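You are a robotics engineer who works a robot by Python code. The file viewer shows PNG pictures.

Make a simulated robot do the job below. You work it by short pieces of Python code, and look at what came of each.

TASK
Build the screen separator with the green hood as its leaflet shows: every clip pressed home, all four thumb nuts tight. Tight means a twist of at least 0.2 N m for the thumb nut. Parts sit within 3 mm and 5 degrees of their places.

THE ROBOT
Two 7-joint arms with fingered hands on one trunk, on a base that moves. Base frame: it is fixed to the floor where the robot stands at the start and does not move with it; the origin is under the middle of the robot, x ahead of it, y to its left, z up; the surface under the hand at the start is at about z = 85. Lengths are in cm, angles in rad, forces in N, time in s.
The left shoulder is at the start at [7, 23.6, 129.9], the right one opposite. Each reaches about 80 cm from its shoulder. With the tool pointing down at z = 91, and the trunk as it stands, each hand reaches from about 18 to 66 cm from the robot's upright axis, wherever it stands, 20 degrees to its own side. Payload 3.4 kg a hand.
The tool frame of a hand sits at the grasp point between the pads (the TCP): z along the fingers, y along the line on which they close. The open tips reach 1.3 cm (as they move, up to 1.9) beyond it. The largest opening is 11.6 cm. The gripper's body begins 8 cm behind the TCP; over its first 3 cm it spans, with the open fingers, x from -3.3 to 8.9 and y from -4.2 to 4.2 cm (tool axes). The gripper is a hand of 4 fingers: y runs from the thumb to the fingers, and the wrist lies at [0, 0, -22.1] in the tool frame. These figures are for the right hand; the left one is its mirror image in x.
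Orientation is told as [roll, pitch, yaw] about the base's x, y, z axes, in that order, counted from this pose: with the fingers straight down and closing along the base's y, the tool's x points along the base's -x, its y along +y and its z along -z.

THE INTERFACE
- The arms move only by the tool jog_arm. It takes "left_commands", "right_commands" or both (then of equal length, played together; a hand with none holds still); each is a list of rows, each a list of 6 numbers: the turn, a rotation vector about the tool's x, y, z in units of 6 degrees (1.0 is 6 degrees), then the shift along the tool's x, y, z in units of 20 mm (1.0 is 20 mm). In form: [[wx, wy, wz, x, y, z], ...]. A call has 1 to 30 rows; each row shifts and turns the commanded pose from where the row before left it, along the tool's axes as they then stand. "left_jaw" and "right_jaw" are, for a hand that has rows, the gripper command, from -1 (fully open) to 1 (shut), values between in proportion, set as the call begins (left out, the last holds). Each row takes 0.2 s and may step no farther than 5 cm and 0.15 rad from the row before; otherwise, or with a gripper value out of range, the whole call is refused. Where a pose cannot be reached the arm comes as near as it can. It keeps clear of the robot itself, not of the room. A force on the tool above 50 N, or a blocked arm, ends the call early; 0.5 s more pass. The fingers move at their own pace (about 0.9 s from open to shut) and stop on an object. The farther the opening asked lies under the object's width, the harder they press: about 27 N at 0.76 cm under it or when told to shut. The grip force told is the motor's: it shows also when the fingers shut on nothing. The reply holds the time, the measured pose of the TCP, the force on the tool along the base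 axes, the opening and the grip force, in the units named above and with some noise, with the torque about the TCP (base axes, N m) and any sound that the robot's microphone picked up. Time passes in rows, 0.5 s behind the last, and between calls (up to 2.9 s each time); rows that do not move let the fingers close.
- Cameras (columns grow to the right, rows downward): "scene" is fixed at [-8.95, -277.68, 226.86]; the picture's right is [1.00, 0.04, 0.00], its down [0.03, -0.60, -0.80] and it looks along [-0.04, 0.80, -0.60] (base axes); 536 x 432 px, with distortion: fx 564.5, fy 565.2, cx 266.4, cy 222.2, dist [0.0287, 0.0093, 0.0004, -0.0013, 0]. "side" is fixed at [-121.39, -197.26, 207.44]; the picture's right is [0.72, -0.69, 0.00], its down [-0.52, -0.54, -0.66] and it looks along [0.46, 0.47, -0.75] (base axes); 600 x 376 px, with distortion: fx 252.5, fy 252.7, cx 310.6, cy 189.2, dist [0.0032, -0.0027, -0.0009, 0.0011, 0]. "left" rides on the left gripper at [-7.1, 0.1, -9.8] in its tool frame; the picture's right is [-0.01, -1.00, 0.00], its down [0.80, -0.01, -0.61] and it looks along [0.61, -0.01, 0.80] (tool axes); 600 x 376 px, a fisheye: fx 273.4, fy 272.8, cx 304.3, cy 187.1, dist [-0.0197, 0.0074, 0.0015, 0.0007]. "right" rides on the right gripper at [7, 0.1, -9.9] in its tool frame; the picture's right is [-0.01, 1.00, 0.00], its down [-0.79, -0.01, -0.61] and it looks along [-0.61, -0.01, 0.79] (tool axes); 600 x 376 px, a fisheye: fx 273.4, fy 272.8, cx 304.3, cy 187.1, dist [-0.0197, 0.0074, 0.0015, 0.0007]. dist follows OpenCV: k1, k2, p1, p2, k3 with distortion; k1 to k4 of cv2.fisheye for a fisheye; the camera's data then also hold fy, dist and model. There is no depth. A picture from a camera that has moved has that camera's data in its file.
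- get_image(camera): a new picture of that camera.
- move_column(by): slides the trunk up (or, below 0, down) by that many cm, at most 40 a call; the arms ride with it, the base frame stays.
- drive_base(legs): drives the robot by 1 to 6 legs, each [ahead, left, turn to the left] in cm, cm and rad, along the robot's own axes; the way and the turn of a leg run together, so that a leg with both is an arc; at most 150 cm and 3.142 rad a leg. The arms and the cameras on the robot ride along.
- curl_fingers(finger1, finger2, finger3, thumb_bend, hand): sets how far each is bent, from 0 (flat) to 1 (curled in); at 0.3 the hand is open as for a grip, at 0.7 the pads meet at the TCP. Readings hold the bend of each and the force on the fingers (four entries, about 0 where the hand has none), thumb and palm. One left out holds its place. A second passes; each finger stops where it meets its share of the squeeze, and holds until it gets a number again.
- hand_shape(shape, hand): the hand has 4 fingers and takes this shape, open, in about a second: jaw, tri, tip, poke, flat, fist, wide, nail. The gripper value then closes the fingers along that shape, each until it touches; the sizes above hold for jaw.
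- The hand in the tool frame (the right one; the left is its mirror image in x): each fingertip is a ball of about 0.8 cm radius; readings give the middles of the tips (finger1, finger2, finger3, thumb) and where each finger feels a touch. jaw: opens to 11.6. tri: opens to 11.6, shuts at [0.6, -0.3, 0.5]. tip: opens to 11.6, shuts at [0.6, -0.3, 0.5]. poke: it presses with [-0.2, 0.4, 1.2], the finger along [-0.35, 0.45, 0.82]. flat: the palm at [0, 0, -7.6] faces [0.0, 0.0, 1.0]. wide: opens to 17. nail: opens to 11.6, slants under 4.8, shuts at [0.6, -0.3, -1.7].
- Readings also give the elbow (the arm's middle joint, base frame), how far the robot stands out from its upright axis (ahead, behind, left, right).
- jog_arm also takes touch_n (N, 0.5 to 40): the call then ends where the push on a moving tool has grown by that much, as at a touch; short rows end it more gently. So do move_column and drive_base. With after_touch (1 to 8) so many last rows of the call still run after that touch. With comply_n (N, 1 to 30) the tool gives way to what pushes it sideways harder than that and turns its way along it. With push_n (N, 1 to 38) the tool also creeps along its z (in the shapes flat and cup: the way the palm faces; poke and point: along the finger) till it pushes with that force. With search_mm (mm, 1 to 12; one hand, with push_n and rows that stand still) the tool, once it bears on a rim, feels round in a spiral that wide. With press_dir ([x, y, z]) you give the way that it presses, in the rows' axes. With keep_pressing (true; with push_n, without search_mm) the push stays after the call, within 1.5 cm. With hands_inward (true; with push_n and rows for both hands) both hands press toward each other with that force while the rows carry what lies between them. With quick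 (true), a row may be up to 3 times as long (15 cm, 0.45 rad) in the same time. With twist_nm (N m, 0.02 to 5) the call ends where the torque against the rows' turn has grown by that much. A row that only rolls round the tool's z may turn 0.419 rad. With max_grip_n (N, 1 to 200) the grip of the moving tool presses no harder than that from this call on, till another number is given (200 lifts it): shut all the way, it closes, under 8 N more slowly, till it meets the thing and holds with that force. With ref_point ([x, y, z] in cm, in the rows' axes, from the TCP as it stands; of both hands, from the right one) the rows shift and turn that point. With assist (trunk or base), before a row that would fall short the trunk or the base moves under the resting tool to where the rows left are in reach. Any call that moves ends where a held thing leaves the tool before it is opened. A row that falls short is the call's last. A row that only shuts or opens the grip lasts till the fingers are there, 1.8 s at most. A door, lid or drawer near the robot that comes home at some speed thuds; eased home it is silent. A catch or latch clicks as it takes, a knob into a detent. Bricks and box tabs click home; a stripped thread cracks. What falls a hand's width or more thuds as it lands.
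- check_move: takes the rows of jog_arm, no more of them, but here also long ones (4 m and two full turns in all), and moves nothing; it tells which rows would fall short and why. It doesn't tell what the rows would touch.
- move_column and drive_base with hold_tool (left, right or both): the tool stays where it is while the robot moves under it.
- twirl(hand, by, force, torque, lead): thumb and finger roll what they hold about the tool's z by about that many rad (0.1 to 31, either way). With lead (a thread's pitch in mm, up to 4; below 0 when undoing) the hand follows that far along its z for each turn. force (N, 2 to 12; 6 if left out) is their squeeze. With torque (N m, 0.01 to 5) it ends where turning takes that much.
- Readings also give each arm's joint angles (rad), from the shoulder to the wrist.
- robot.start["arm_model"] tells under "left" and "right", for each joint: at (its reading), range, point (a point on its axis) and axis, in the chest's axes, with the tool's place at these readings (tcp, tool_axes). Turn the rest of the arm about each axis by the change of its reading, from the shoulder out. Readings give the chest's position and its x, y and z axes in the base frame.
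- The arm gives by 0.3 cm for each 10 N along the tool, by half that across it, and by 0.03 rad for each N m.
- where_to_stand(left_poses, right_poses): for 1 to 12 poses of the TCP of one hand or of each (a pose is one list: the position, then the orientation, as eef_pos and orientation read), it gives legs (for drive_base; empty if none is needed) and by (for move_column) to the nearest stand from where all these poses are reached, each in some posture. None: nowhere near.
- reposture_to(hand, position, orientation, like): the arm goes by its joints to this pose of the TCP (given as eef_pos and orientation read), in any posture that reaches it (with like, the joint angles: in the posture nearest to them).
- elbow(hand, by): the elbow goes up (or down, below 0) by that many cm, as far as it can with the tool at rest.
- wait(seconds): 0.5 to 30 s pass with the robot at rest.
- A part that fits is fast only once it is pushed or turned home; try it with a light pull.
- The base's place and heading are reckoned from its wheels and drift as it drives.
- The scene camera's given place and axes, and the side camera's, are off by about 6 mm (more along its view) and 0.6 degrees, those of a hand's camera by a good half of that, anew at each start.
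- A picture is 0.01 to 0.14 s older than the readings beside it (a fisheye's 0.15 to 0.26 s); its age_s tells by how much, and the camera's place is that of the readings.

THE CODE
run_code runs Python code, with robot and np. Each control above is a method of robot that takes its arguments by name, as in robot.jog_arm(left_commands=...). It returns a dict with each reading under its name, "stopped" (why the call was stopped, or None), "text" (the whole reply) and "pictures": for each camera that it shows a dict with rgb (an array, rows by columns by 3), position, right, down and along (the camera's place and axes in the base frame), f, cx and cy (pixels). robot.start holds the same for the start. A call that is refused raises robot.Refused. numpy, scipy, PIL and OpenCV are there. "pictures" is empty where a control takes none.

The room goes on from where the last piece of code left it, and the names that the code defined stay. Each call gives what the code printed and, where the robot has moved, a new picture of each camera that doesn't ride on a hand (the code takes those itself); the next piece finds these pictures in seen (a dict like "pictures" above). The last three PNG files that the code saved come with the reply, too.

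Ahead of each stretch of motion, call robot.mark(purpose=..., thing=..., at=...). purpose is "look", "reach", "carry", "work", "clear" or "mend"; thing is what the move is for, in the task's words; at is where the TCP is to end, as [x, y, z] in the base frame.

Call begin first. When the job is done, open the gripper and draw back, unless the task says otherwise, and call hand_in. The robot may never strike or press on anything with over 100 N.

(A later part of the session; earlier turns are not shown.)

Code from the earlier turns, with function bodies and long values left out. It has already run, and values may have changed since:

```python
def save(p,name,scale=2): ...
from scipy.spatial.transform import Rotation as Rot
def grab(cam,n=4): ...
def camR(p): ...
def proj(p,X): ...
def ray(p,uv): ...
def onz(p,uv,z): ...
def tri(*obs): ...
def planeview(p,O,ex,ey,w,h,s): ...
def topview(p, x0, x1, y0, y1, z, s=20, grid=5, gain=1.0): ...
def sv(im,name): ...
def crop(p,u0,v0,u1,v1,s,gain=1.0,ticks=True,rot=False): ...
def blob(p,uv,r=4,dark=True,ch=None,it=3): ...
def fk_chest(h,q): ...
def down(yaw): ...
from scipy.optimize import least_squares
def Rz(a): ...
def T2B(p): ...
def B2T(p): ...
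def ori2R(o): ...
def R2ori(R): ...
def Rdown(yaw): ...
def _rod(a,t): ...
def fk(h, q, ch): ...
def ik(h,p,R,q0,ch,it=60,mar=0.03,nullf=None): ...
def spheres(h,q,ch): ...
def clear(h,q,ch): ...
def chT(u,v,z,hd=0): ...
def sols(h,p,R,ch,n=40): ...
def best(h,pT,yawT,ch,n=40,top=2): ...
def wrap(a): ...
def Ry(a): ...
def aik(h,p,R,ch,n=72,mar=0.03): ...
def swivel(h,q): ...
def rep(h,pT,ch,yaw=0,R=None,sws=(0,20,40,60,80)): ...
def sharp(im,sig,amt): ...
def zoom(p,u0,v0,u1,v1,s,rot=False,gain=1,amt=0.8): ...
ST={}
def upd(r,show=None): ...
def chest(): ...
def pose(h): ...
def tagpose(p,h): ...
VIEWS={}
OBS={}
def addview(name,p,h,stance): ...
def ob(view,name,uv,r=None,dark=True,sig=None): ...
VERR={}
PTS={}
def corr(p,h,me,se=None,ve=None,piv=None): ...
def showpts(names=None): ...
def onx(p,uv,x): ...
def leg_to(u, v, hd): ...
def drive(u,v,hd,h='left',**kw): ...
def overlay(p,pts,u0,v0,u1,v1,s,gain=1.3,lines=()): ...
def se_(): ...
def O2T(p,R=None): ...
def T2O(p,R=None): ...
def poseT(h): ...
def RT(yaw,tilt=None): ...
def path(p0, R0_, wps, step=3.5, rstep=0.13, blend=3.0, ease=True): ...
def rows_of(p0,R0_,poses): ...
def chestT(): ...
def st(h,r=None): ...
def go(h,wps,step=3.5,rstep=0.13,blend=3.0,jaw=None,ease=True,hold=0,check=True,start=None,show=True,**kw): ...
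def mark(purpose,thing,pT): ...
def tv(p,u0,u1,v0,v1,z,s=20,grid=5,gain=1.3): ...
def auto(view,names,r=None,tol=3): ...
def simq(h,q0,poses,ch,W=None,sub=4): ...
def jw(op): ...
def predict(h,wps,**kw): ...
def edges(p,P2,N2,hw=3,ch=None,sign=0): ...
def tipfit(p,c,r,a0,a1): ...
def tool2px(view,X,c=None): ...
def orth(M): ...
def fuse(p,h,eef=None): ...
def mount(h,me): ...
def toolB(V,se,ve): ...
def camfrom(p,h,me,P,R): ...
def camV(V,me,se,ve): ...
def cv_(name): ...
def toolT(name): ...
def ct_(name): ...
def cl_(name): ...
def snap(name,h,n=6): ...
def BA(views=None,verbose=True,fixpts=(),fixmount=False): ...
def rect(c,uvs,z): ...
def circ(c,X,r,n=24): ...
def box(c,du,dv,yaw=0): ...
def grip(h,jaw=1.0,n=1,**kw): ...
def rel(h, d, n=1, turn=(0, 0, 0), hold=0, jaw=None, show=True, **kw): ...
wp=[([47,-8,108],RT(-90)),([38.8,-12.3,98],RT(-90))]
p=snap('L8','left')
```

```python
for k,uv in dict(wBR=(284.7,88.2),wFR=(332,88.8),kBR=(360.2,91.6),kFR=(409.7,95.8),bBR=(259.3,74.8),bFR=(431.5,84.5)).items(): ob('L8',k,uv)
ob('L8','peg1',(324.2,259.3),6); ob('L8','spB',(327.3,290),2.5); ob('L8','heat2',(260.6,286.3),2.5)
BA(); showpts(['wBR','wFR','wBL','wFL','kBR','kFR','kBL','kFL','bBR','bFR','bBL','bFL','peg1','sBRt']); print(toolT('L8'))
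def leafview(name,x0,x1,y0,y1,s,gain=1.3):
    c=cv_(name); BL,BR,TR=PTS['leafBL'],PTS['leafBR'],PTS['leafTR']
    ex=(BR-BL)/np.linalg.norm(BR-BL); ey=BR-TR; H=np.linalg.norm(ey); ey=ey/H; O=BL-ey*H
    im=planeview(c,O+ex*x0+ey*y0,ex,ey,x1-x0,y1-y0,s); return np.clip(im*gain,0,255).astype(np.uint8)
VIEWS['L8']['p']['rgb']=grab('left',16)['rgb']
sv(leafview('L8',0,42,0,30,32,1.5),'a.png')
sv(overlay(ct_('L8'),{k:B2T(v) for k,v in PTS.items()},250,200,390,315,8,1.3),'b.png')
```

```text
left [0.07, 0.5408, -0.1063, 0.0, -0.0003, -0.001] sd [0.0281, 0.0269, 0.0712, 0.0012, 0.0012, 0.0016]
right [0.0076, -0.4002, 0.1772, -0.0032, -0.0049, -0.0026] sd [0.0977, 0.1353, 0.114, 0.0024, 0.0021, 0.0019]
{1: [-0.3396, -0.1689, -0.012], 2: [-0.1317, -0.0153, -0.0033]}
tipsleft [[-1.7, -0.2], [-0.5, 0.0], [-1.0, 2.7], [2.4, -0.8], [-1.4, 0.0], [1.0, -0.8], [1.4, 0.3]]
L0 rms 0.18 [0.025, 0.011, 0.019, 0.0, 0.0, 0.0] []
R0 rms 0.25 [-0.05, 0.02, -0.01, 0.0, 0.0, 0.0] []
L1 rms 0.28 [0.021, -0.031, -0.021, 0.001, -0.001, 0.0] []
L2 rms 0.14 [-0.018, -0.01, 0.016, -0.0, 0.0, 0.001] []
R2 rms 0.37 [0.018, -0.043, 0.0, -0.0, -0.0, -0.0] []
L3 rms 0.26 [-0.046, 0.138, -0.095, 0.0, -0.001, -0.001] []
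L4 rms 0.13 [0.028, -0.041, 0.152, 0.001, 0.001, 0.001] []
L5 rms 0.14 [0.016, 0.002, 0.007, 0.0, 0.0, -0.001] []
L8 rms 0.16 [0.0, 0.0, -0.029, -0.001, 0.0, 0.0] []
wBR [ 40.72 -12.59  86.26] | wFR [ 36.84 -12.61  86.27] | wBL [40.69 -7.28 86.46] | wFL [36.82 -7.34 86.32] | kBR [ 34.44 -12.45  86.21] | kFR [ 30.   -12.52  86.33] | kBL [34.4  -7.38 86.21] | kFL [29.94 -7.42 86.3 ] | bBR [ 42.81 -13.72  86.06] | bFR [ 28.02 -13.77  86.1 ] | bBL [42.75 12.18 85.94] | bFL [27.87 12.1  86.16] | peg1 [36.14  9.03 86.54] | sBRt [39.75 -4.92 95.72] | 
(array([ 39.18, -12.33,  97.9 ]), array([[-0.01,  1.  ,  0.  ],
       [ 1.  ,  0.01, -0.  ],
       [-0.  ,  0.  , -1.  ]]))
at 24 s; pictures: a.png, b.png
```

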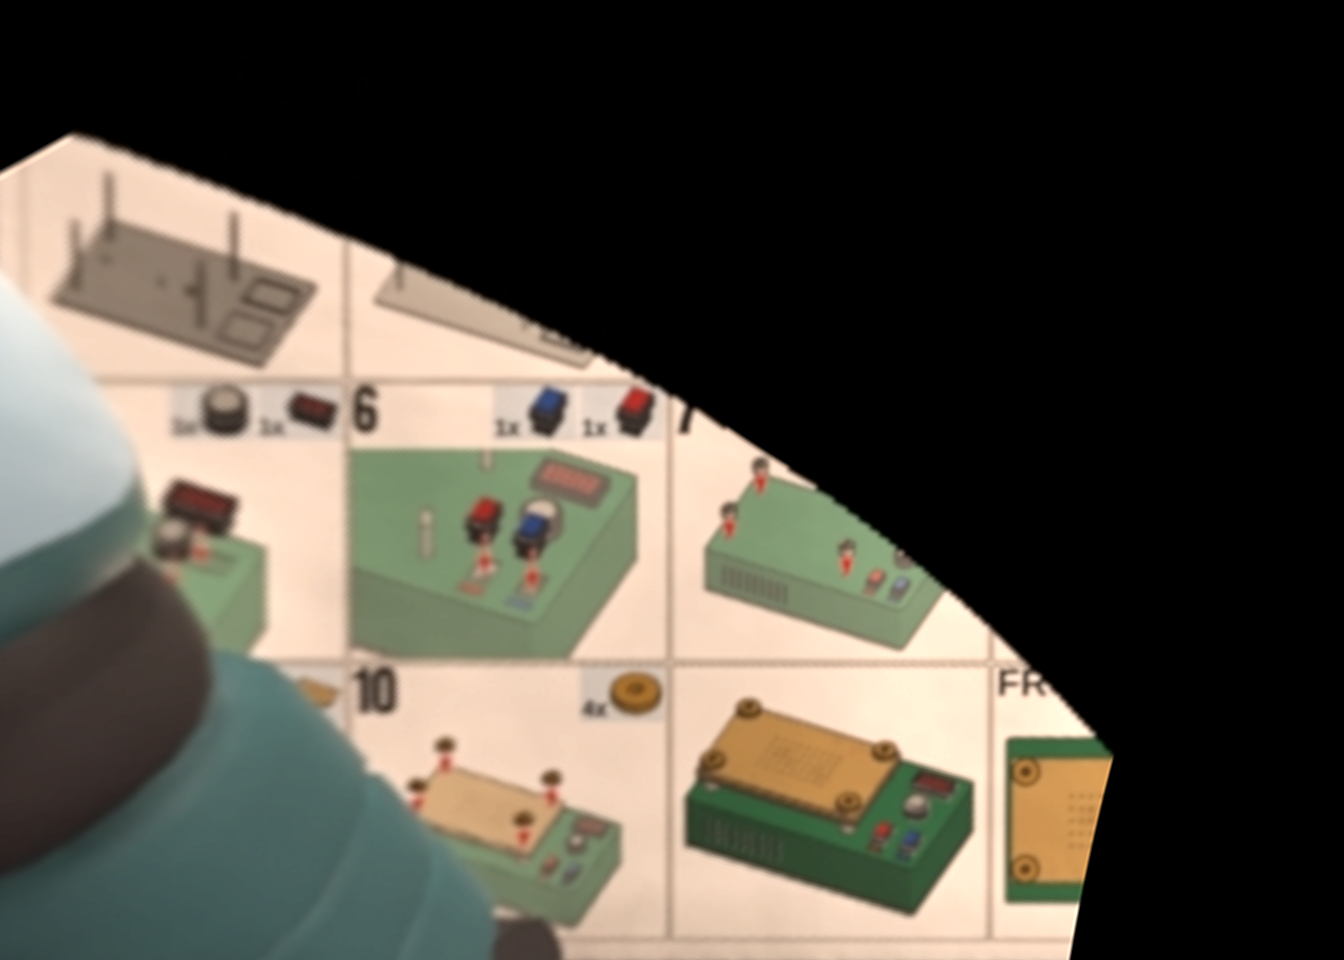

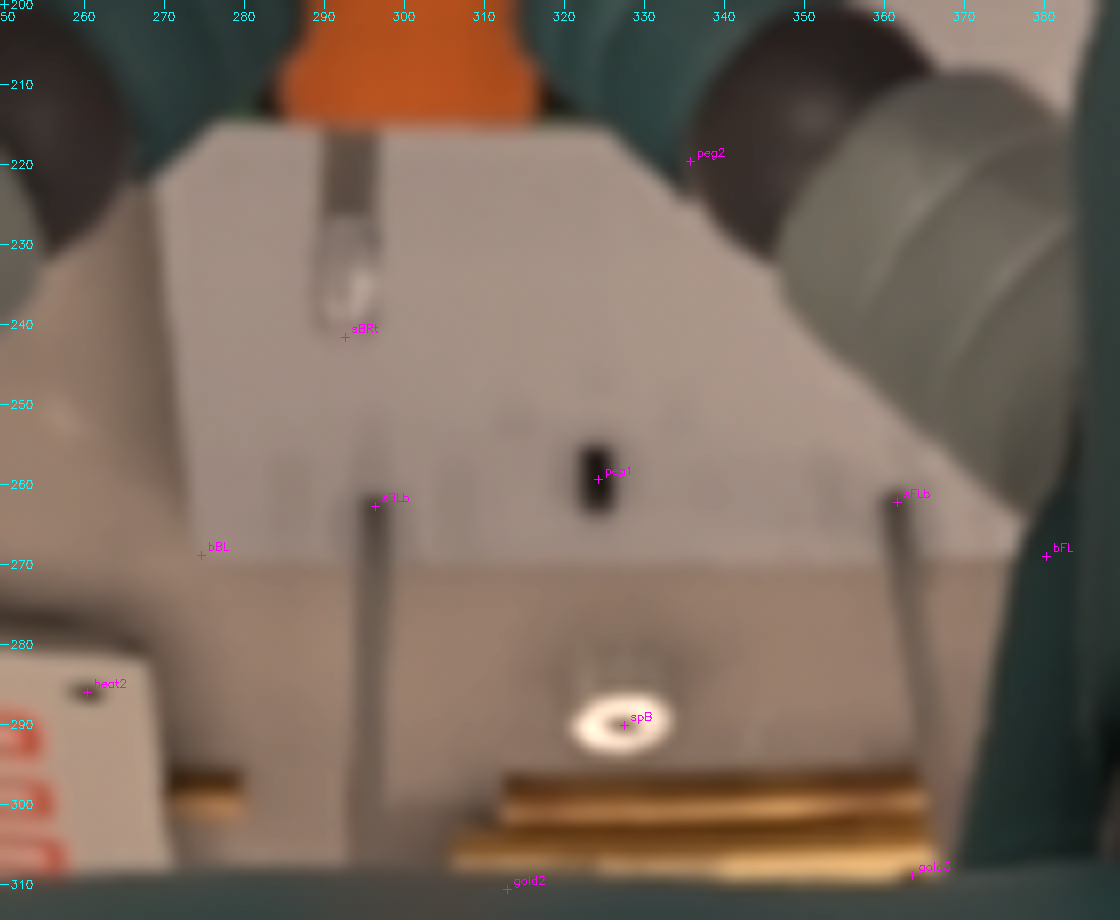

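```python
def seg_edges(p,A,B,t0=0.15,t1=0.85,n=8,hw=3,ch=None,sign=0):
    ts=np.linspace(t0,t1,n); X=A[None]+(B-A)[None]*ts[:,None]; P2=proj(p,X); d=proj(p,X+(B-A)*0.01)-P2; d/=np.linalg.norm(d,axis=1)[:,None]; N=np.c_[d[:,1],-d[:,0]]
    E,m=edges(p,P2,N,hw,ch,sign); return E,m
def fit_segs(c,segs,x0,free,model=None,hw=3,it=3,prior=None,verbose=True):
    # segs: list of (A,B,t0,t1[,ch,sign]) in the part frame (or a function of extra params); x=[tx,ty,tz,rx,ry,rz(deg),extra...]
    x=np.array(x0,float); getsegs=segs if callable(segs) else (lambda e:segs)
    def world(x):
        R=Rot.from_euler('xyz',np.radians(x[3:6])).as_matrix()
        return [(R@np.array(s[0],float)+x[:3],R@np.array(s[1],float)+x[:3]) for s in getsegs(x[6:])]
    for k in range(it):
        sg=getsegs(x[6:]); rays=[]
        for (A,B),s in zip(world(x),sg):
            E,m=seg_edges(c,A,B,s[2],s[3],hw=hw if k==0 else min(hw,2),ch=s[4] if len(s)>4 else None,sign=s[5] if len(s)>5 else 0); rays.append(np.array([ray(c,e) for e in E]))
        def res(y):
            z=x.copy(); z[free]=y; out=[]
            for (A,B),rs in zip(world(z),rays):
                n=np.cross(A-c['position'],B-c['position']); n/=np.linalg.norm(n); out.append(rs@n*273)
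            if prior: out.append([(z[i]-m)/s*0.3 for i,(m,s) in prior.items()])
            return np.concatenate(out)
        s=least_squares(res,x[free],loss='soft_l1',f_scale=.4); x[free]=s.x
    if verbose: print('fit',np.round(x,3).tolist(),'res',np.round(s.fun[:8*len(rays)].reshape(-1,8).mean(1),2).tolist(),'sd',np.round(s.fun[:8*len(rays)].reshape(-1,8).std(1),2).tolist())
    return x,[np.array(w) for w in world(x)]
# part frame: z down like the tool; origin at the middle of the relay's top
def bsegs(e):
    a,b,h,A,B=e
    return [((-a,-b,0),(-a,b,0),.15,.85),((a,-b,0),(a,b,0),.15,.85),((-a,b,0),(a,b,0),.03,.25),((-a,-b,0),(a,-b,0),.03,.25),((-a,b,0),(a,b,0),.82,.97),((-a,-b,0),(a,-b,0),.82,.97),((-a,-b,h),(-a,b,h),.15,.85),((-A,B,h),(A,B,h),.3,.48),((-A,-B,h),(A,-B,h),.3,.48)]
e0=[1.0,.8,1.6,2.45,1.75]
for v in ['L5','L6','L8']:
    x,ln=fit_segs(cl_(v),bsegs,[1.95 if v=='L5' else 2.0,0,0.15,0,0,0]+e0,[0,1,2,5,8,10])
sv(overlay(cl_('L8'),{},250,140,350,230,10,1.6,ln),'a.png')
```

```text
fit [1.854, -0.019, 0.178, 0.0, 0.0, -0.189, 1.0, 0.8, 1.507, 2.45, 1.767] res [-0.14, 0.15, -0.19, -0.2, 0.15, -0.07, 0.0, 0.14, 0.25] sd [0.16, 0.08, 0.24, 0.03, 0.16, 0.13, 0.07, 0.75, 0.3]
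fit [1.892, 0.062, 0.009, 0.0, 0.0, -0.577, 1.0, 0.8, 1.501, 2.45, 1.771] res [0.06, -0.07, -0.29, 0.44, 0.29, -0.28, 0.0, -0.02, -0.17] sd [0.18, 0.13, 0.17, 0.16, 0.22, 0.11, 0.22, 0.85, 0.51]
fit [1.879, 0.07, 0.025, 0.0, 0.0, -0.082, 1.0, 0.8, 1.469, 2.45, 1.772] res [0.06, -0.1, -0.1, 0.34, 0.2, -0.11, 0.0, -0.13, -0.23] sd [0.21, 0.21, 0.13, 0.05, 0.21, 0.12, 0.25, 0.34, 0.34]
at 24 s; pictures: a.png
```

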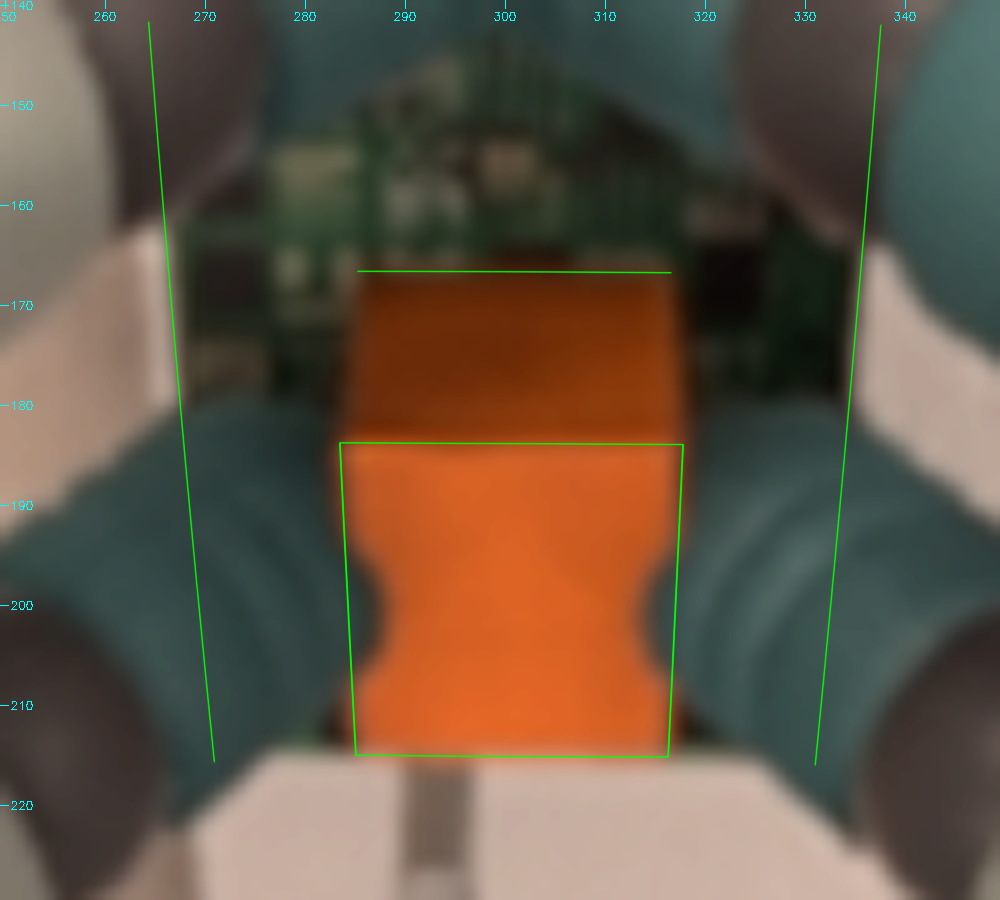

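```python
go('left',[([38.70,-11.88,92],RT(-89.7)),([38.70,-11.88,89.1],RT(-89.7))],start=toolT('L8'),step=2.5,blend=1.5)
p=snap('L9','left'); 
PT=lambda ks:{k:B2T(PTS[k]) for k in ks}
sv(overlay(ct_('L9'),PT(PTS),220,80,470,290,5,1.5,[[B2T(PTS[k]) for k in ['wBR','wFR','wFL','wBL','wBR']]]),'a.png')
```

```text
left t 25.7 T [ 38.8  -11.71  89.  ] rpyT [  0.06   0.   -89.63] F [-0.27  0.67 -0.6 ] M [-0.03 -0.02  0.  ] open 0.37 gf 25.0 ff [0.0, 21.4, 21.3, 0.0, 0.0, 0.1]
    q [ 1.43  0.65 -2.    1.88  1.28 -1.12  1.85] sw 79 elbT [ 43.06  15.29 125.25] {'leaf': (16.2, 'hand'), 'wallL': (21.4, 'elbow'), 'wallB': (40.1, 'elbow')} chestT [ -1.58  -3.21 129.67] hd -29.8
     ['left_touch: [-, [1.9, 0.8, 0.41], [1.95, -0.81, 0.43], -]', "left joints allow a turn about the tool's z of: [4.887, -1.222]"]
at 26 s; pictures: scene, side, a.png
```

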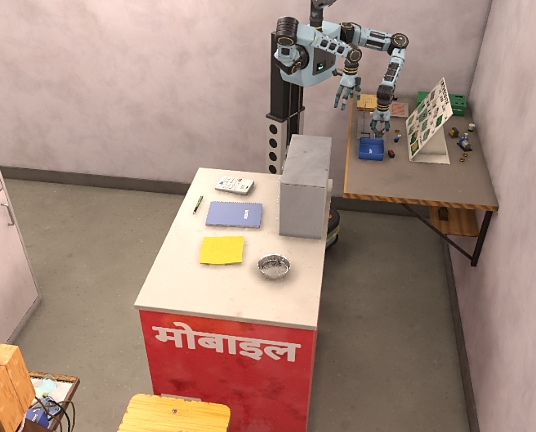

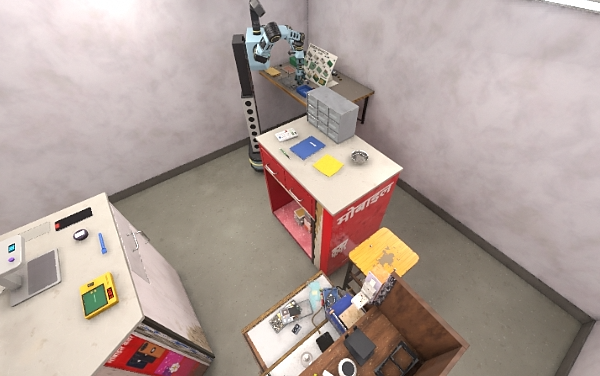

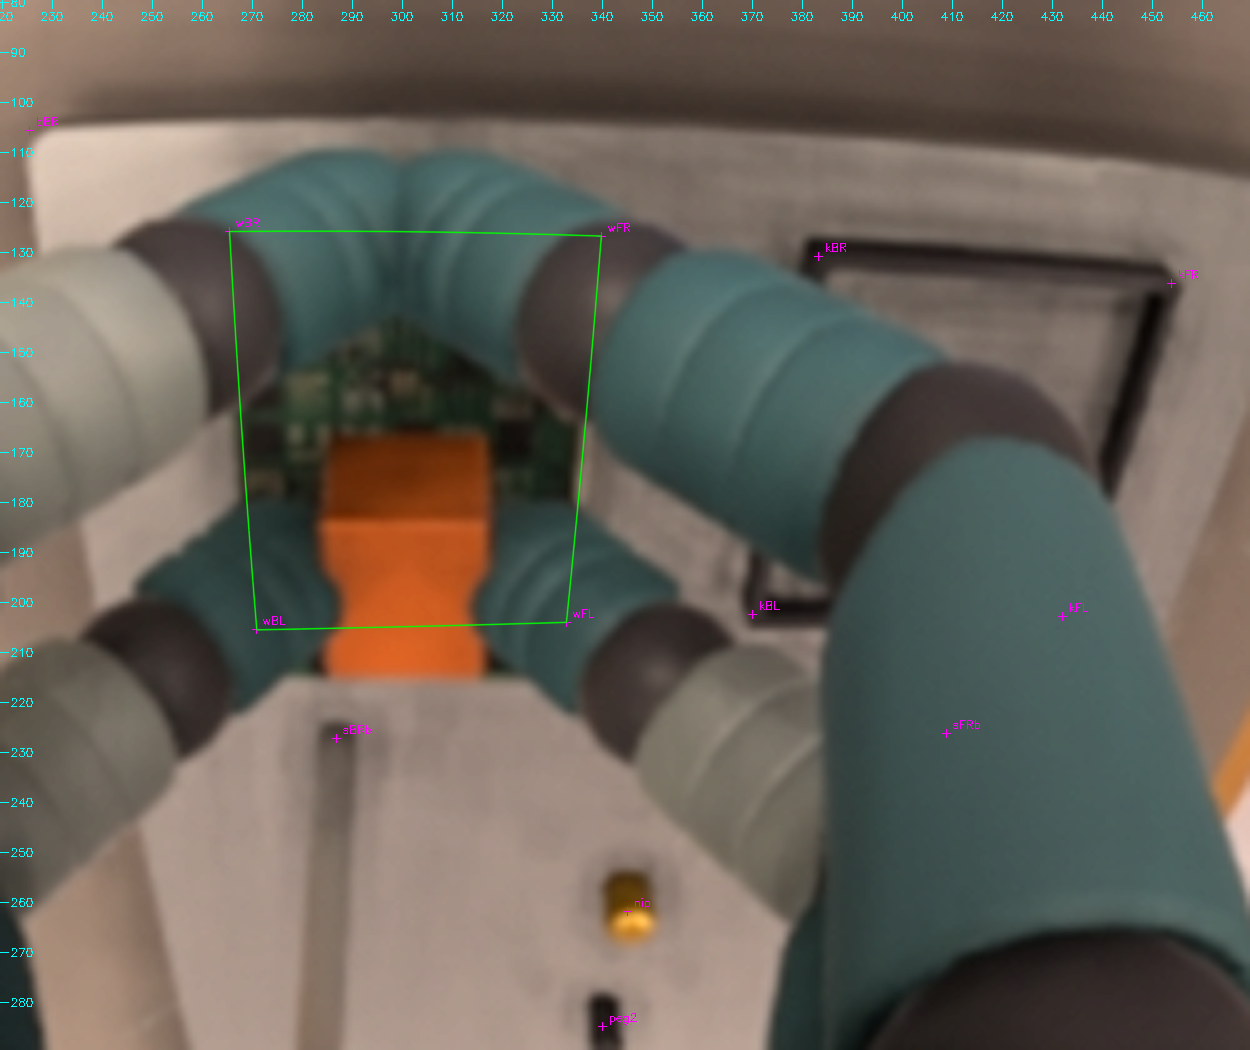

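```python
for k,uv in dict(kBR=(383,130.3),kFR=(453,135.6),kBL=(370,202),nip=(345.5,260.6),sBRb=(287,226.3),bBR=(225.2,105)).items(): ob('L9',k,uv)
ob('L9','peg2',(340.2,284),8); ob('L8','sBLb',(296.2,262.3)); ob('L8','sFLb',(361.4,262)); 
BA(verbose=False); print(VERR['L9']); showpts(['wBR','wFR','wBL','wFL','kBR','kFR','kBL','kFL','nip','peg2','peg1','sBRb']); P9,R9=toolT('L9'); print(P9,np.degrees(R2ori(R9)))
x,ln=fit_segs(cl_('L9'),bsegs,[1.9,0.07,0.03,0,0,0]+e0,[0,1,2,5,8,10])
print('pcb bottom centre',P9+R9@[x[0],x[1],1.95], 'frame',np.mean([B2T(PTS[k]) for k in ['wBR','wFR','wBL','wFL']],0))
```

```text
[ 0.    0.01  0.02  0.    0.   -0.  ]
wBR [ 40.73 -12.6   86.24] | wFR [ 36.85 -12.61  86.25] | wBL [40.7  -7.28 86.44] | wFL [36.82 -7.35 86.3 ] | kBR [ 34.45 -12.46  86.19] | kFR [ 30.01 -12.52  86.28] | kBL [34.41 -7.39 86.2 ] | kFL [29.94 -7.43 86.27] | nip [35.35 -1.6  86.47] | peg2 [35.35  1.84 86.5 ] | peg1 [36.14  9.03 86.52] | sBRb [39.78 -4.98 86.05] | 
[ 38.78 -11.78  89.07] [  0.09   0.04 -89.62]
fit [1.893, 0.078, 0.063, 0.0, 0.0, -0.079, 1.0, 0.8, 1.479, 2.45, 1.776] res [0.13, -0.15, -0.19, 0.25, 0.12, -0.05, -0.01, -0.03, -0.09] sd [0.07, 0.05, 0.14, 0.1, 0.18, 0.14, 0.3, 0.37, 0.21]
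pcb bottom centre [38.85 -9.88 87.13] frame [38.77 -9.96 86.31]
at 26 s; pictures: none, as the robot has not moved
```

```python
def seq(h,ds,hold=0,jaw=None,show=True,**kw):
    # list of shifts (cm, table axes) or (shift,turn_deg) pairs
    p0,Rr=poseT(h); ps=[]; p,R=p0,Rr
    for d in ds:
        if len(d)==2: p=p+np.array(d[0],float); R=Rot.from_rotvec(np.radians(d[1])).as_matrix()@R
        else: p=p+np.array(d,float)
        ps.append((p,R))
    a={h+'_commands':rows_of(p0,Rr,ps)+[[0]*6]*hold}
    if jaw is not None: a[h+'_jaw']=float(jaw)
    return upd(robot.jog_arm(**a,**kw),h if show else None)
mark('work','circuit board',[38.7,-11.86,88])
r=seq('left',[[-.08,-.08,-.2]]+[[0,0,-.15]]*8,touch_n=4)
p=snap('L10','left'); sv(crop(p,220,80,470,290,5,1.5),'a.png')
```

```text
left t 28.3 T [ 38.65 -11.8   87.99] rpyT [  0.11   0.11 -89.53] F [0.11 1.82 1.4 ] M [0.02 0.01 0.01] open 0.37 gf 24.7 ff [0.1, 22.2, 22.2, 0.1, 0.0, 0.0]
    q [ 1.4   0.62 -2.02  1.84  1.26 -1.1   1.85] sw 78 elbT [ 43.15  14.72 125.19] {'leaf': (15.8, 'hand'), 'wallL': (21.9, 'elbow'), 'wallB': (40.2, 'elbow')} chestT [ -1.62  -3.15 130.27] hd -29.8
    STOPPED: stopped in row 9 (left hand): the force on the tool changed by as much as was asked; the commanded pose now lies on the row's line, as far along as the tool got
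     ['left_touch: [-, [1.82, 0.83, 0.37], [1.91, -0.81, 0.38], -]', "left joints allow a turn about the tool's z of: [4.887, -1.222]", "stopped in row 9 (left hand): the force on the tool changed by as much as was asked; the commanded pose now lies on the row's line, as far along as the tool got"]
at 28 s; pictures: scene, side, a.png
```

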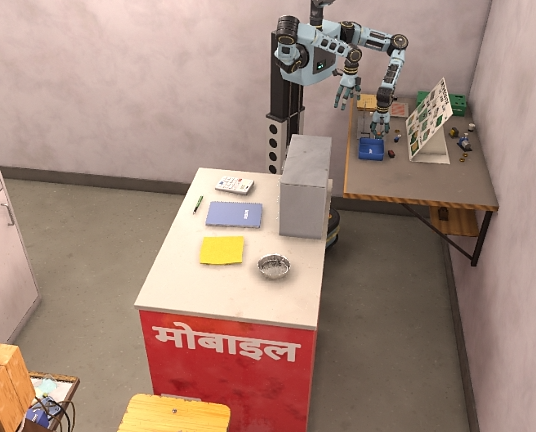

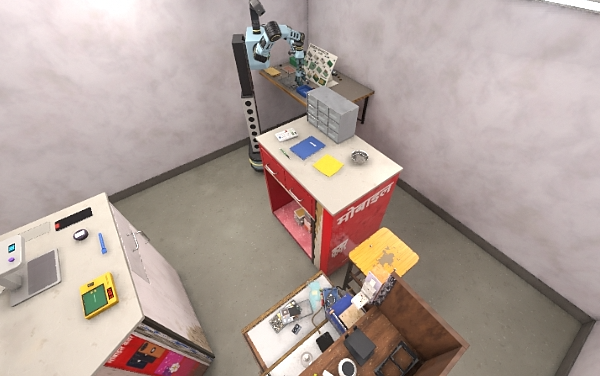

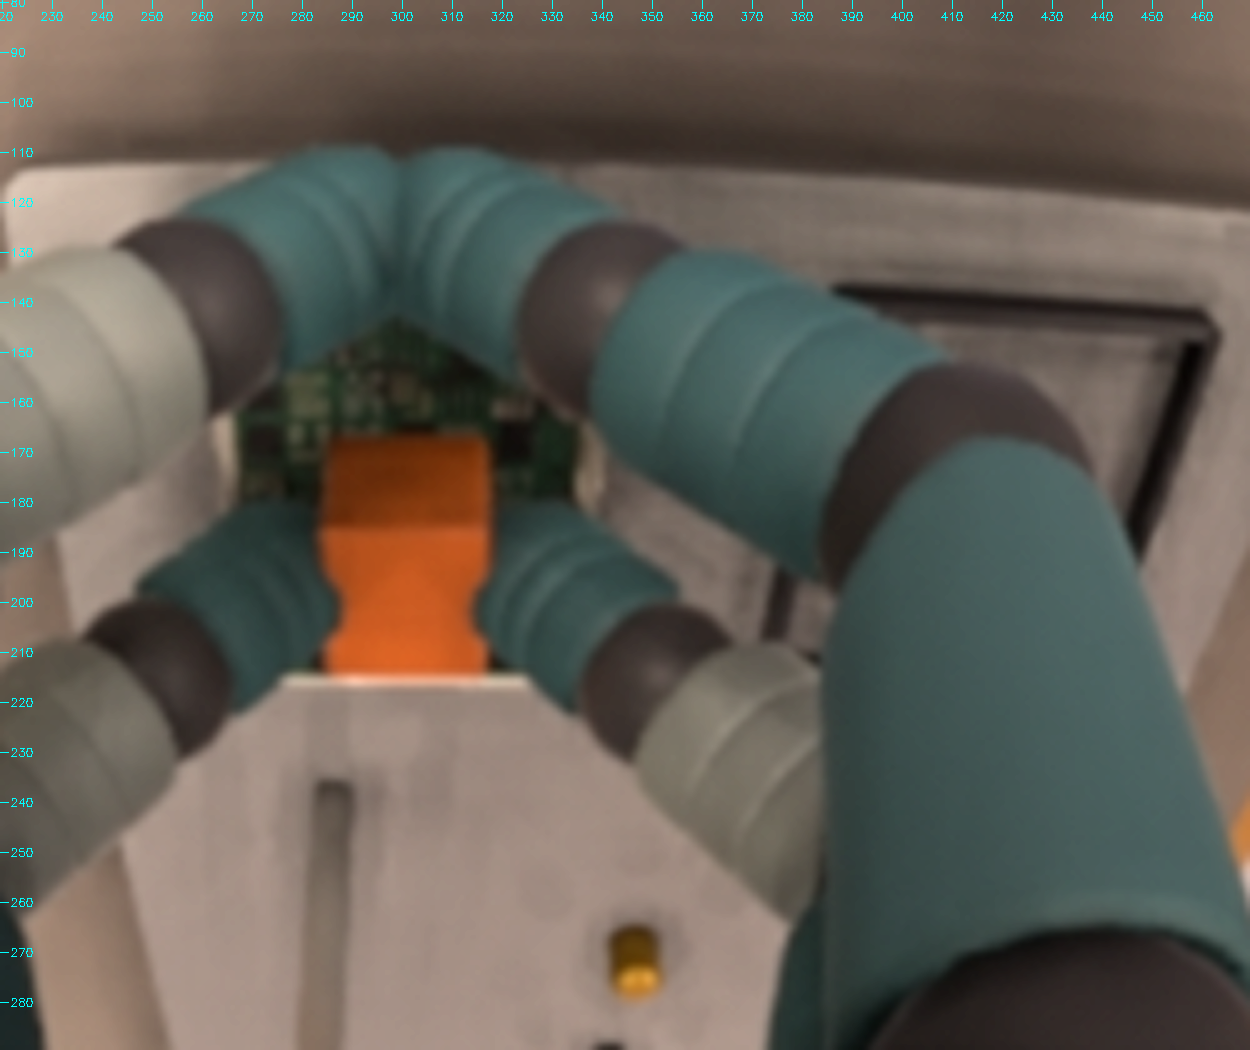

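```python
r=seq('left',[],hold=6,push_n=15)
print(ST['left_fingertips'])
p=snap('L11','left'); sv(crop(p,220,80,470,290,5,1.5),'a.png')
```

```text
left t 29.6 T [ 38.75 -11.74  87.89] rpyT [ -0.23   0.4  -89.59] F [ 1.64  4.4  13.6 ] M [ 0.23 -0.06  0.01] open 0.39 gf 24.8 ff [0.0, 26.0, 25.1, 0.0, 0.0, 0.0]
    q [ 1.39  0.62 -2.01  1.82  1.27 -1.1   1.84] sw 79 elbT [ 42.81  14.92 124.95] {'leaf': (15.6, 'hand'), 'wallL': (22.1, 'elbow'), 'wallB': (40.3, 'elbow')} chestT [ -1.64  -3.15 130.28] hd -29.8
     ['left_mean force: [0.88, 3.87, 10.91]', 'left_touch: [-, [1.88, 0.85, 0.32], [1.84, -0.81, 0.31], -]', 'right_mean force: [-0.1, -0.28, 0.0]', "left joints allow a turn about the tool's z of: [4.887, -1.222]"]
[[-1.86, 0.63, 0.4], [1.91, 1.25, 0.34], [1.82, -1.2, 0.27], [-1.9, -0.33, 0.37]]
at 30 s; pictures: scene, side, a.png
```

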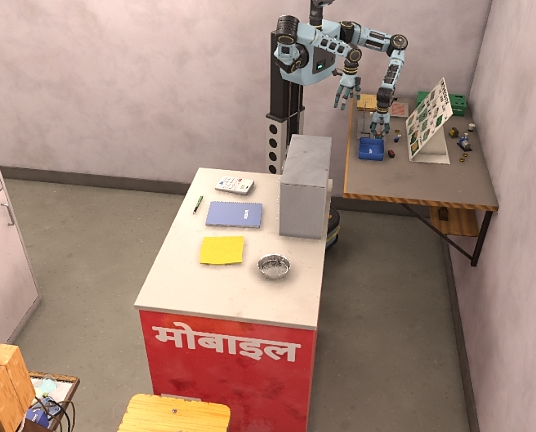

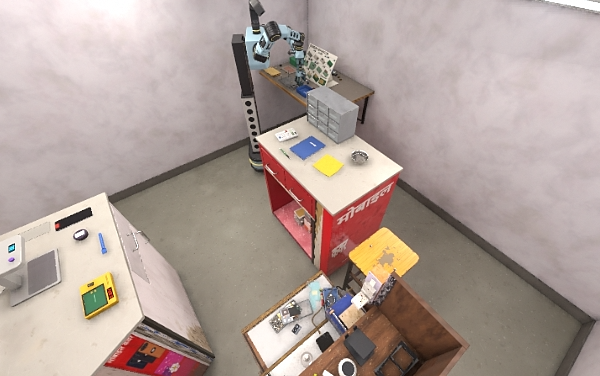

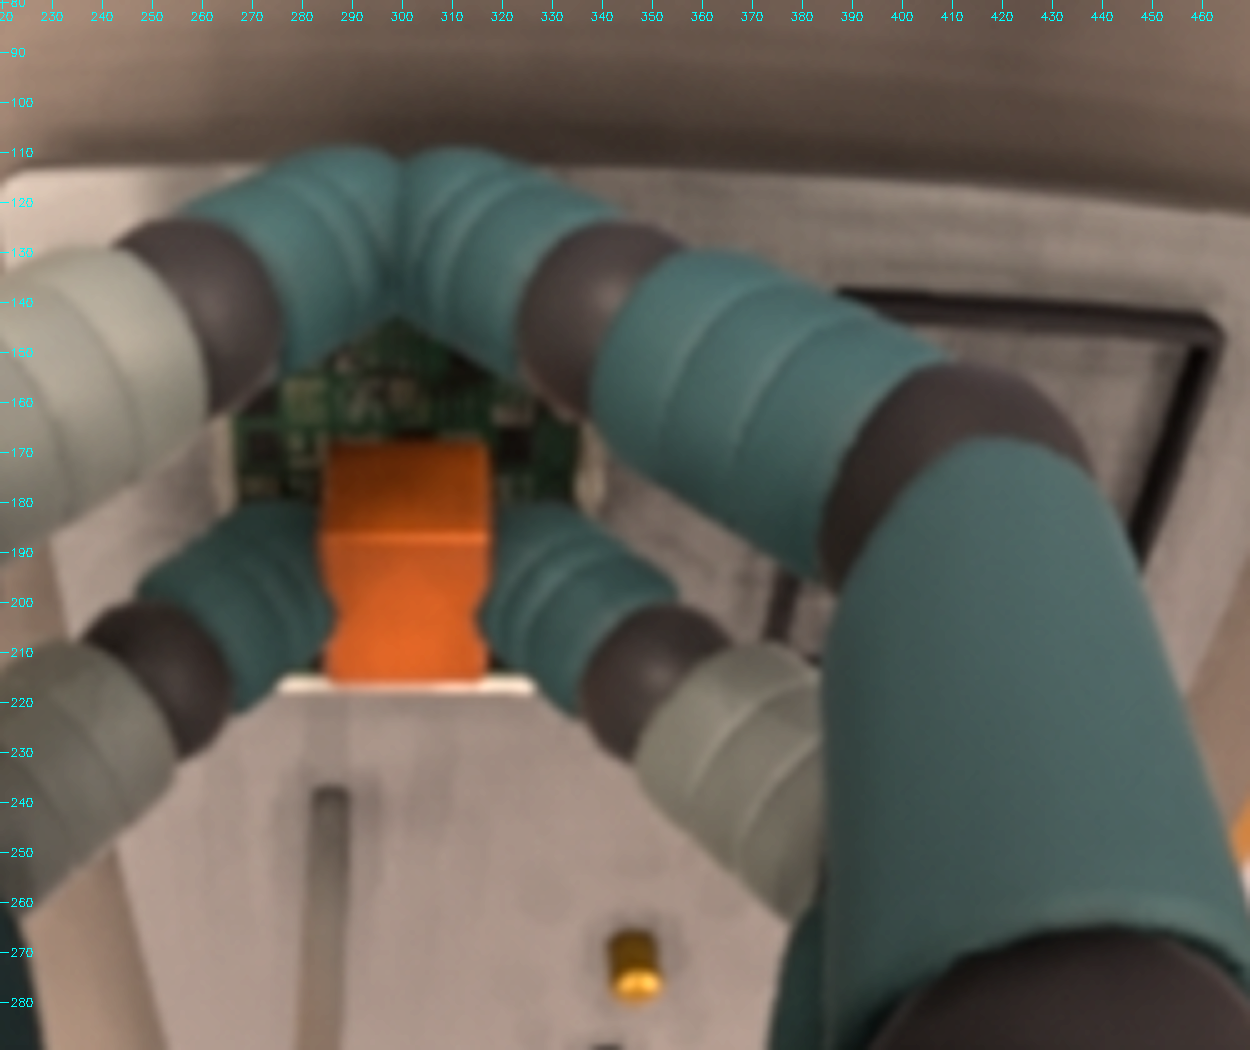

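```python
print(r['text'])
for k,uv in dict(kFR=(461.3,145.3),nip=(346.2,272.5),sBRb=(285.3,238.8),bBR=(219.3,113.8)).items(): ob('L11',k,uv)
BA(['L11'],verbose=False,fixpts=list(OBS['L11']),fixmount=True); P,R=toolT('L11'); print(P,VERR['L11'])
x,ln=fit_segs(cl_('L11'),bsegs,[1.9,0.07,-0.1,0,0,0]+e0,[0,1,2,4,5,8,10]); print('relay top',P+R@x[:3])
P5,R5=toolT('L5'); x5,ln=fit_segs(cl_('L5'),bsegs,[1.9,0.0,0.1,0,0,0]+e0,[0,1,2,5,8,10]); print('relay top on table',P5+R5@x5[:3])
sv(crop(VIEWS['L11']['p'],250,150,400,245,9,1.5),'a.png')
sv(crop(VIEWS['L9']['p'],370,110,480,215,10,1.5),'b.png')
```

```text
time: 29.6
left_eef_pos: [37.4, -15.91, 87.89]
left_orientation: [-0.004, 0.007, -1.67]
left_force: [2.1, 4.2, 13.6]
left_mean force: [0.88, 3.87, 10.91]
left_moment: [0.22, -0.08, 0.01]
left_opening: 0.39
left_gripper_force: 24.8
left_shape: tip
left_bend: [0.71, 0.67, 0.68, 0.72]
left_finger forces: [0.0, 26.0, 25.1, 0.0, 0.0, 0.0]
left_fingertips: [[-1.86, 0.63, 0.4], [1.91, 1.25, 0.34], [1.82, -1.2, 0.27], [-1.9, -0.33, 0.37]]
left_touch: [-, [1.88, 0.85, 0.32], [1.84, -0.81, 0.31], -]
left_joint angles: [1.393, 0.616, -2.012, 1.822, 1.271, -1.098, 1.836]
left_elbow: [44.27, 10.16, 124.95]
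right_eef_pos: [17.38, -39.09, 116.9]
right_orientation: [-0.001, 0.002, -0.623]
right_force: [0.0, 0.8, 0.6]
right_mean force: [-0.1, -0.28, 0.0]
right_moment: [0.01, 0.01, 0.0]
right_opening: 11.56
right_gripper_force: 0.2
right_shape: jaw
right_bend: [0.3, 0.3, 0.3, 0.3]
right_finger forces: [0.0, 0.1, 0.0, 0.0, 0.0, 0.0]
right_fingertips: [[1.89, 6.63, 0.59], [-1.96, 6.58, 0.55], [-1.87, -6.65, 0.55], [1.94, -6.57, 0.56]]
right_joint angles: [-0.396, 2.473, 0.602, 2.196, -0.862, 1.14, 2.491]
right_elbow: [-10.53, -45.11, 149.93]
left joints allow a turn about the tool's z of: [4.887, -1.222]
trunk travel left (down, up): [-80.9, 13.1]
robot x, y, heading: [-2.36, -2.95, -0.626]
stands out: [45.4, 26.3, 44.5, 46.7]
chest position: [-1.85, -3.08, 130.28]
chest axes: [[0.8118, -0.5839, -0.0008], [0.5839, 0.8118, -0.0002], [0.0007, -0.0003, 1.0]]
[ 38.77 -11.79  87.89] [-0.   0.   0.1 -0.   0.   0. ]
fit [1.946, 0.074, -0.0, 0.0, -2.208, -0.417, 1.0, 0.8, 1.435, 2.45, 1.787] res [-0.03, 0.03, -0.15, 0.13, 0.25, -0.22, -0.01, 0.07, -0.04] sd [0.03, 0.06, 0.11, 0.04, 0.25, 0.28, 0.23, 0.37, 0.46]
relay top [38.83 -9.84 87.9 ]
fit [1.852, -0.019, 0.176, 0.0, 0.0, -0.222, 1.0, 0.8, 1.507, 2.45, 1.768] res [-0.15, 0.15, -0.18, -0.21, 0.15, -0.08, 0.0, 0.14, 0.25] sd [0.16, 0.07, 0.24, 0.05, 0.16, 0.13, 0.07, 0.75, 0.3]
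relay top on table [80.36 12.02 86.9 ]
at 30 s; pictures: a.png, b.png
```

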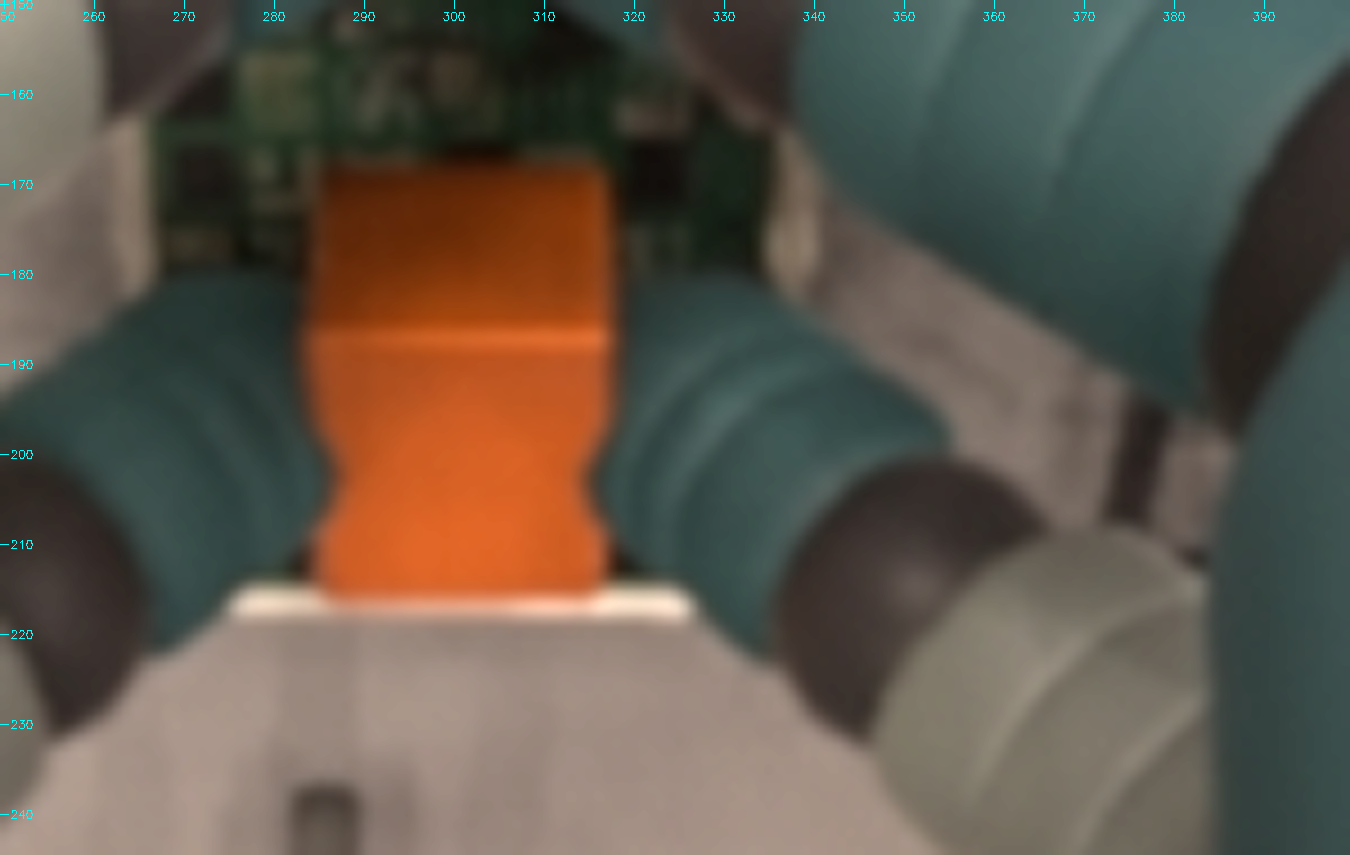

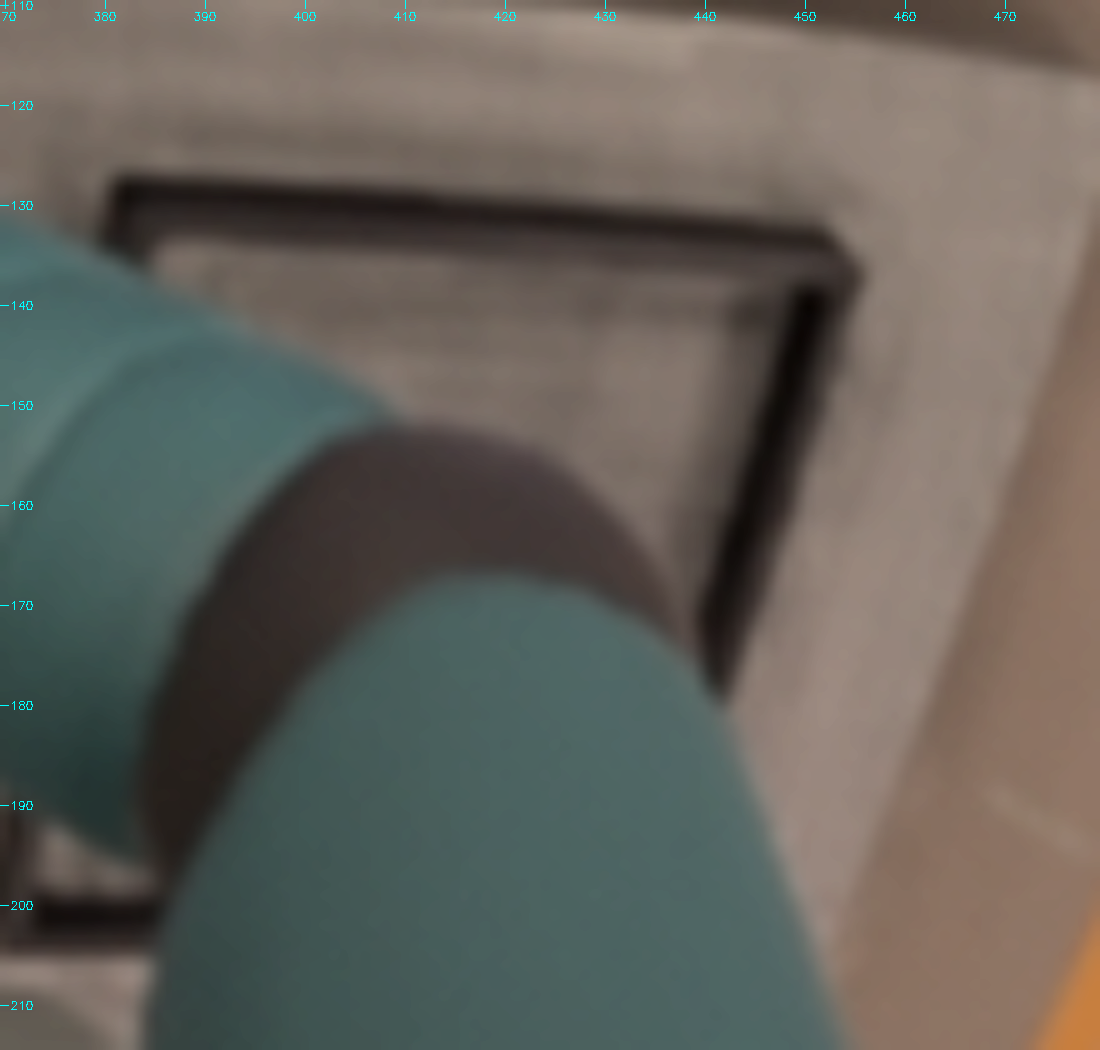

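```python
r=seq('left',[[-.01,.05,0]]*3,hold=4,push_n=8)
p=snap('L12','left'); sv(crop(p,250,150,400,245,9,1.5),'a.png')
x,ln=fit_segs(cl_('L12'),bsegs,[1.9,0.07,-0.1,0,0,0]+e0,[0,1,2,4,5,8,10])
```

```text
left t 31.3 T [ 38.78 -11.7   87.86] rpyT [ -0.17   0.23 -89.31] F [0.2  0.93 6.8 ] M [ 0.17 -0.04  0.01] open 0.38 gf 24.1 ff [0.0, 24.4, 24.4, 0.1, 0.0, 0.1]
    q [ 1.39  0.62 -2.01  1.83  1.26 -1.09  1.84] sw 79 elbT [ 43.13  14.68 124.74] {'leaf': (15.4, 'hand'), 'wallL': (22.0, 'elbow'), 'wallB': (40.3, 'elbow')} chestT [ -1.57  -3.39 130.18] hd -29.6
     ['left_mean force: [0.76, 1.48, 7.79]', 'left_touch: [-, [1.92, 0.8, 0.28], [1.98, -0.74, 0.26], -]', 'right_mean force: [-0.01, -0.19, 0.15]', "left joints allow a turn about the tool's z of: [4.887, -1.222]", 'heard: snap']
fit [2.039, 0.071, 0.147, 0.0, -1.466, -0.696, 1.0, 0.8, 1.538, 2.45, 1.815] res [-0.08, 0.05, -0.2, 0.19, 0.36, -0.26, -0.0, 0.0, -0.06] sd [0.38, 0.04, 0.06, 0.12, 0.14, 0.33, 0.25, 0.26, 0.36]
at 31 s; pictures: scene, side, a.png
```

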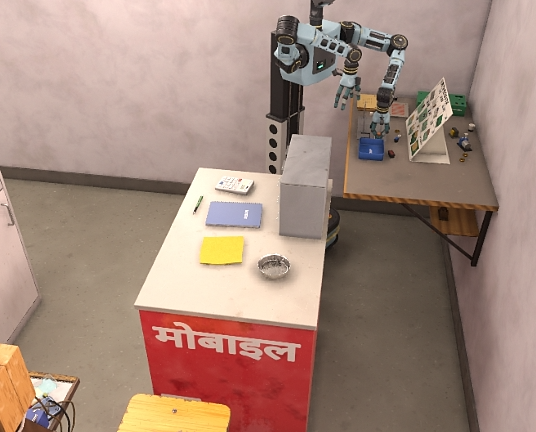

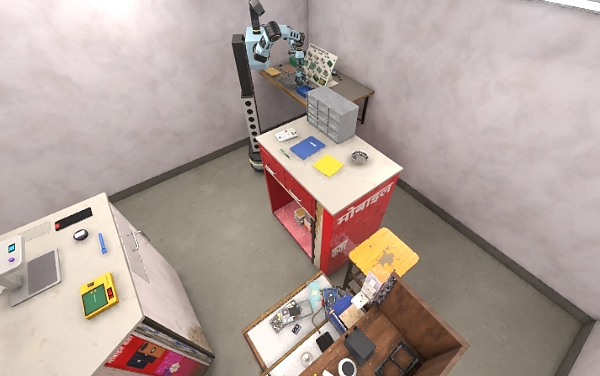

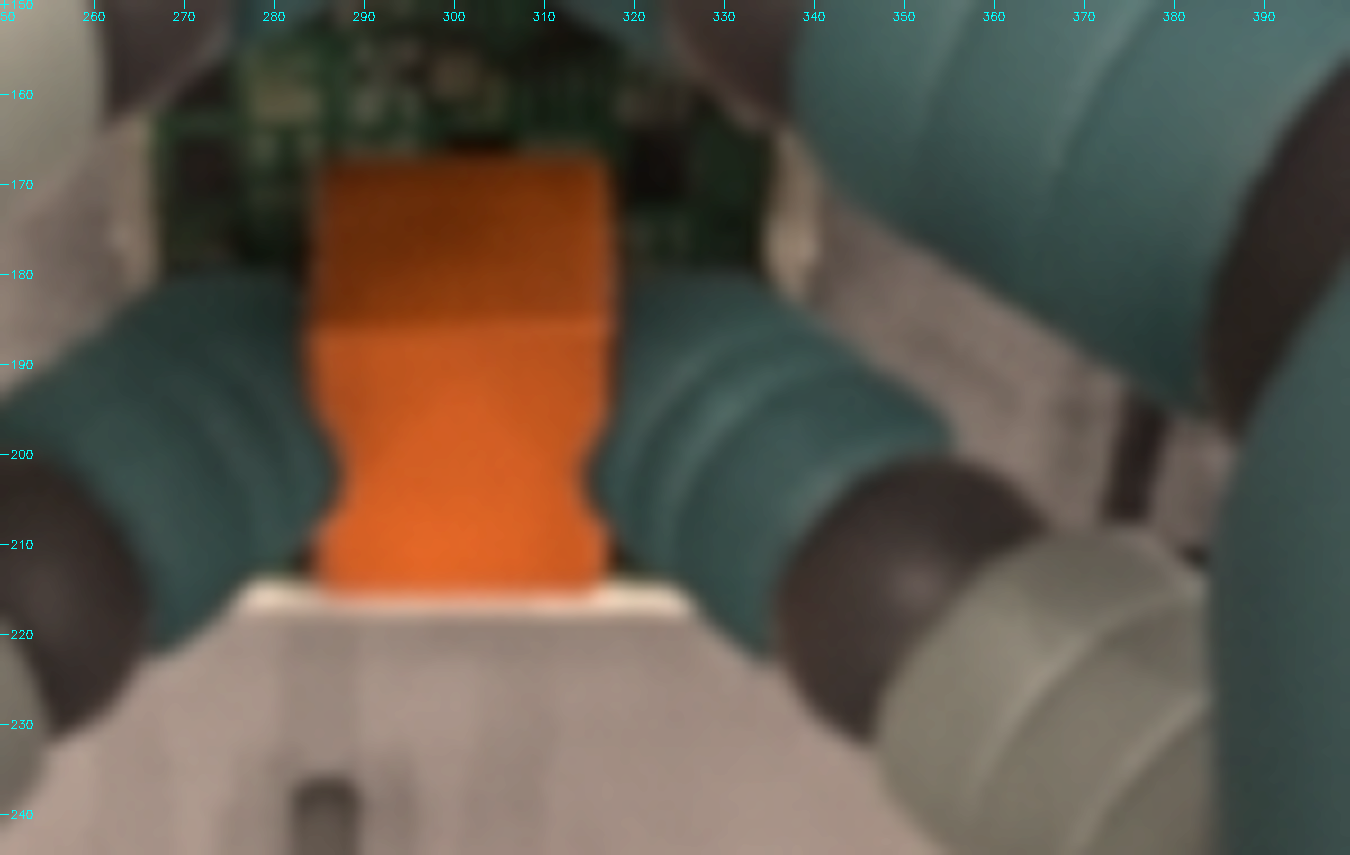

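```python
r=seq('left',[[0,0,.09]]*4,hold=3)
p=snap('L13','left'); sv(crop(p,250,150,400,245,6,1.5),'a.png')
```

```text
left t 32.7 T [ 38.77 -11.7   87.92] rpyT [ -0.29   0.06 -89.43] F [ 0.75 -0.42 -0.6 ] M [-0.03 -0.01  0.02] open 0.38 gf 25.2 ff [0.0, 23.5, 22.8, 0.0, 0.0, 0.1]
    q [ 1.39  0.63 -2.01  1.84  1.26 -1.09  1.84] sw 79 elbT [ 42.77  14.98 124.69] {'leaf': (15.6, 'hand'), 'wallL': (21.8, 'elbow'), 'wallB': (40.3, 'elbow')} chestT [ -1.58  -3.4  130.2 ] hd -29.6
     ['left_mean force: [1.28, -0.63, -1.21]', 'left_touch: [-, [1.96, 0.88, 0.33], [1.85, -0.77, 0.31], -]', 'right_mean force: [-0.17, 0.07, 0.26]', "left joints allow a turn about the tool's z of: [4.887, -1.222]"]
at 33 s; pictures: scene, side, a.png
```

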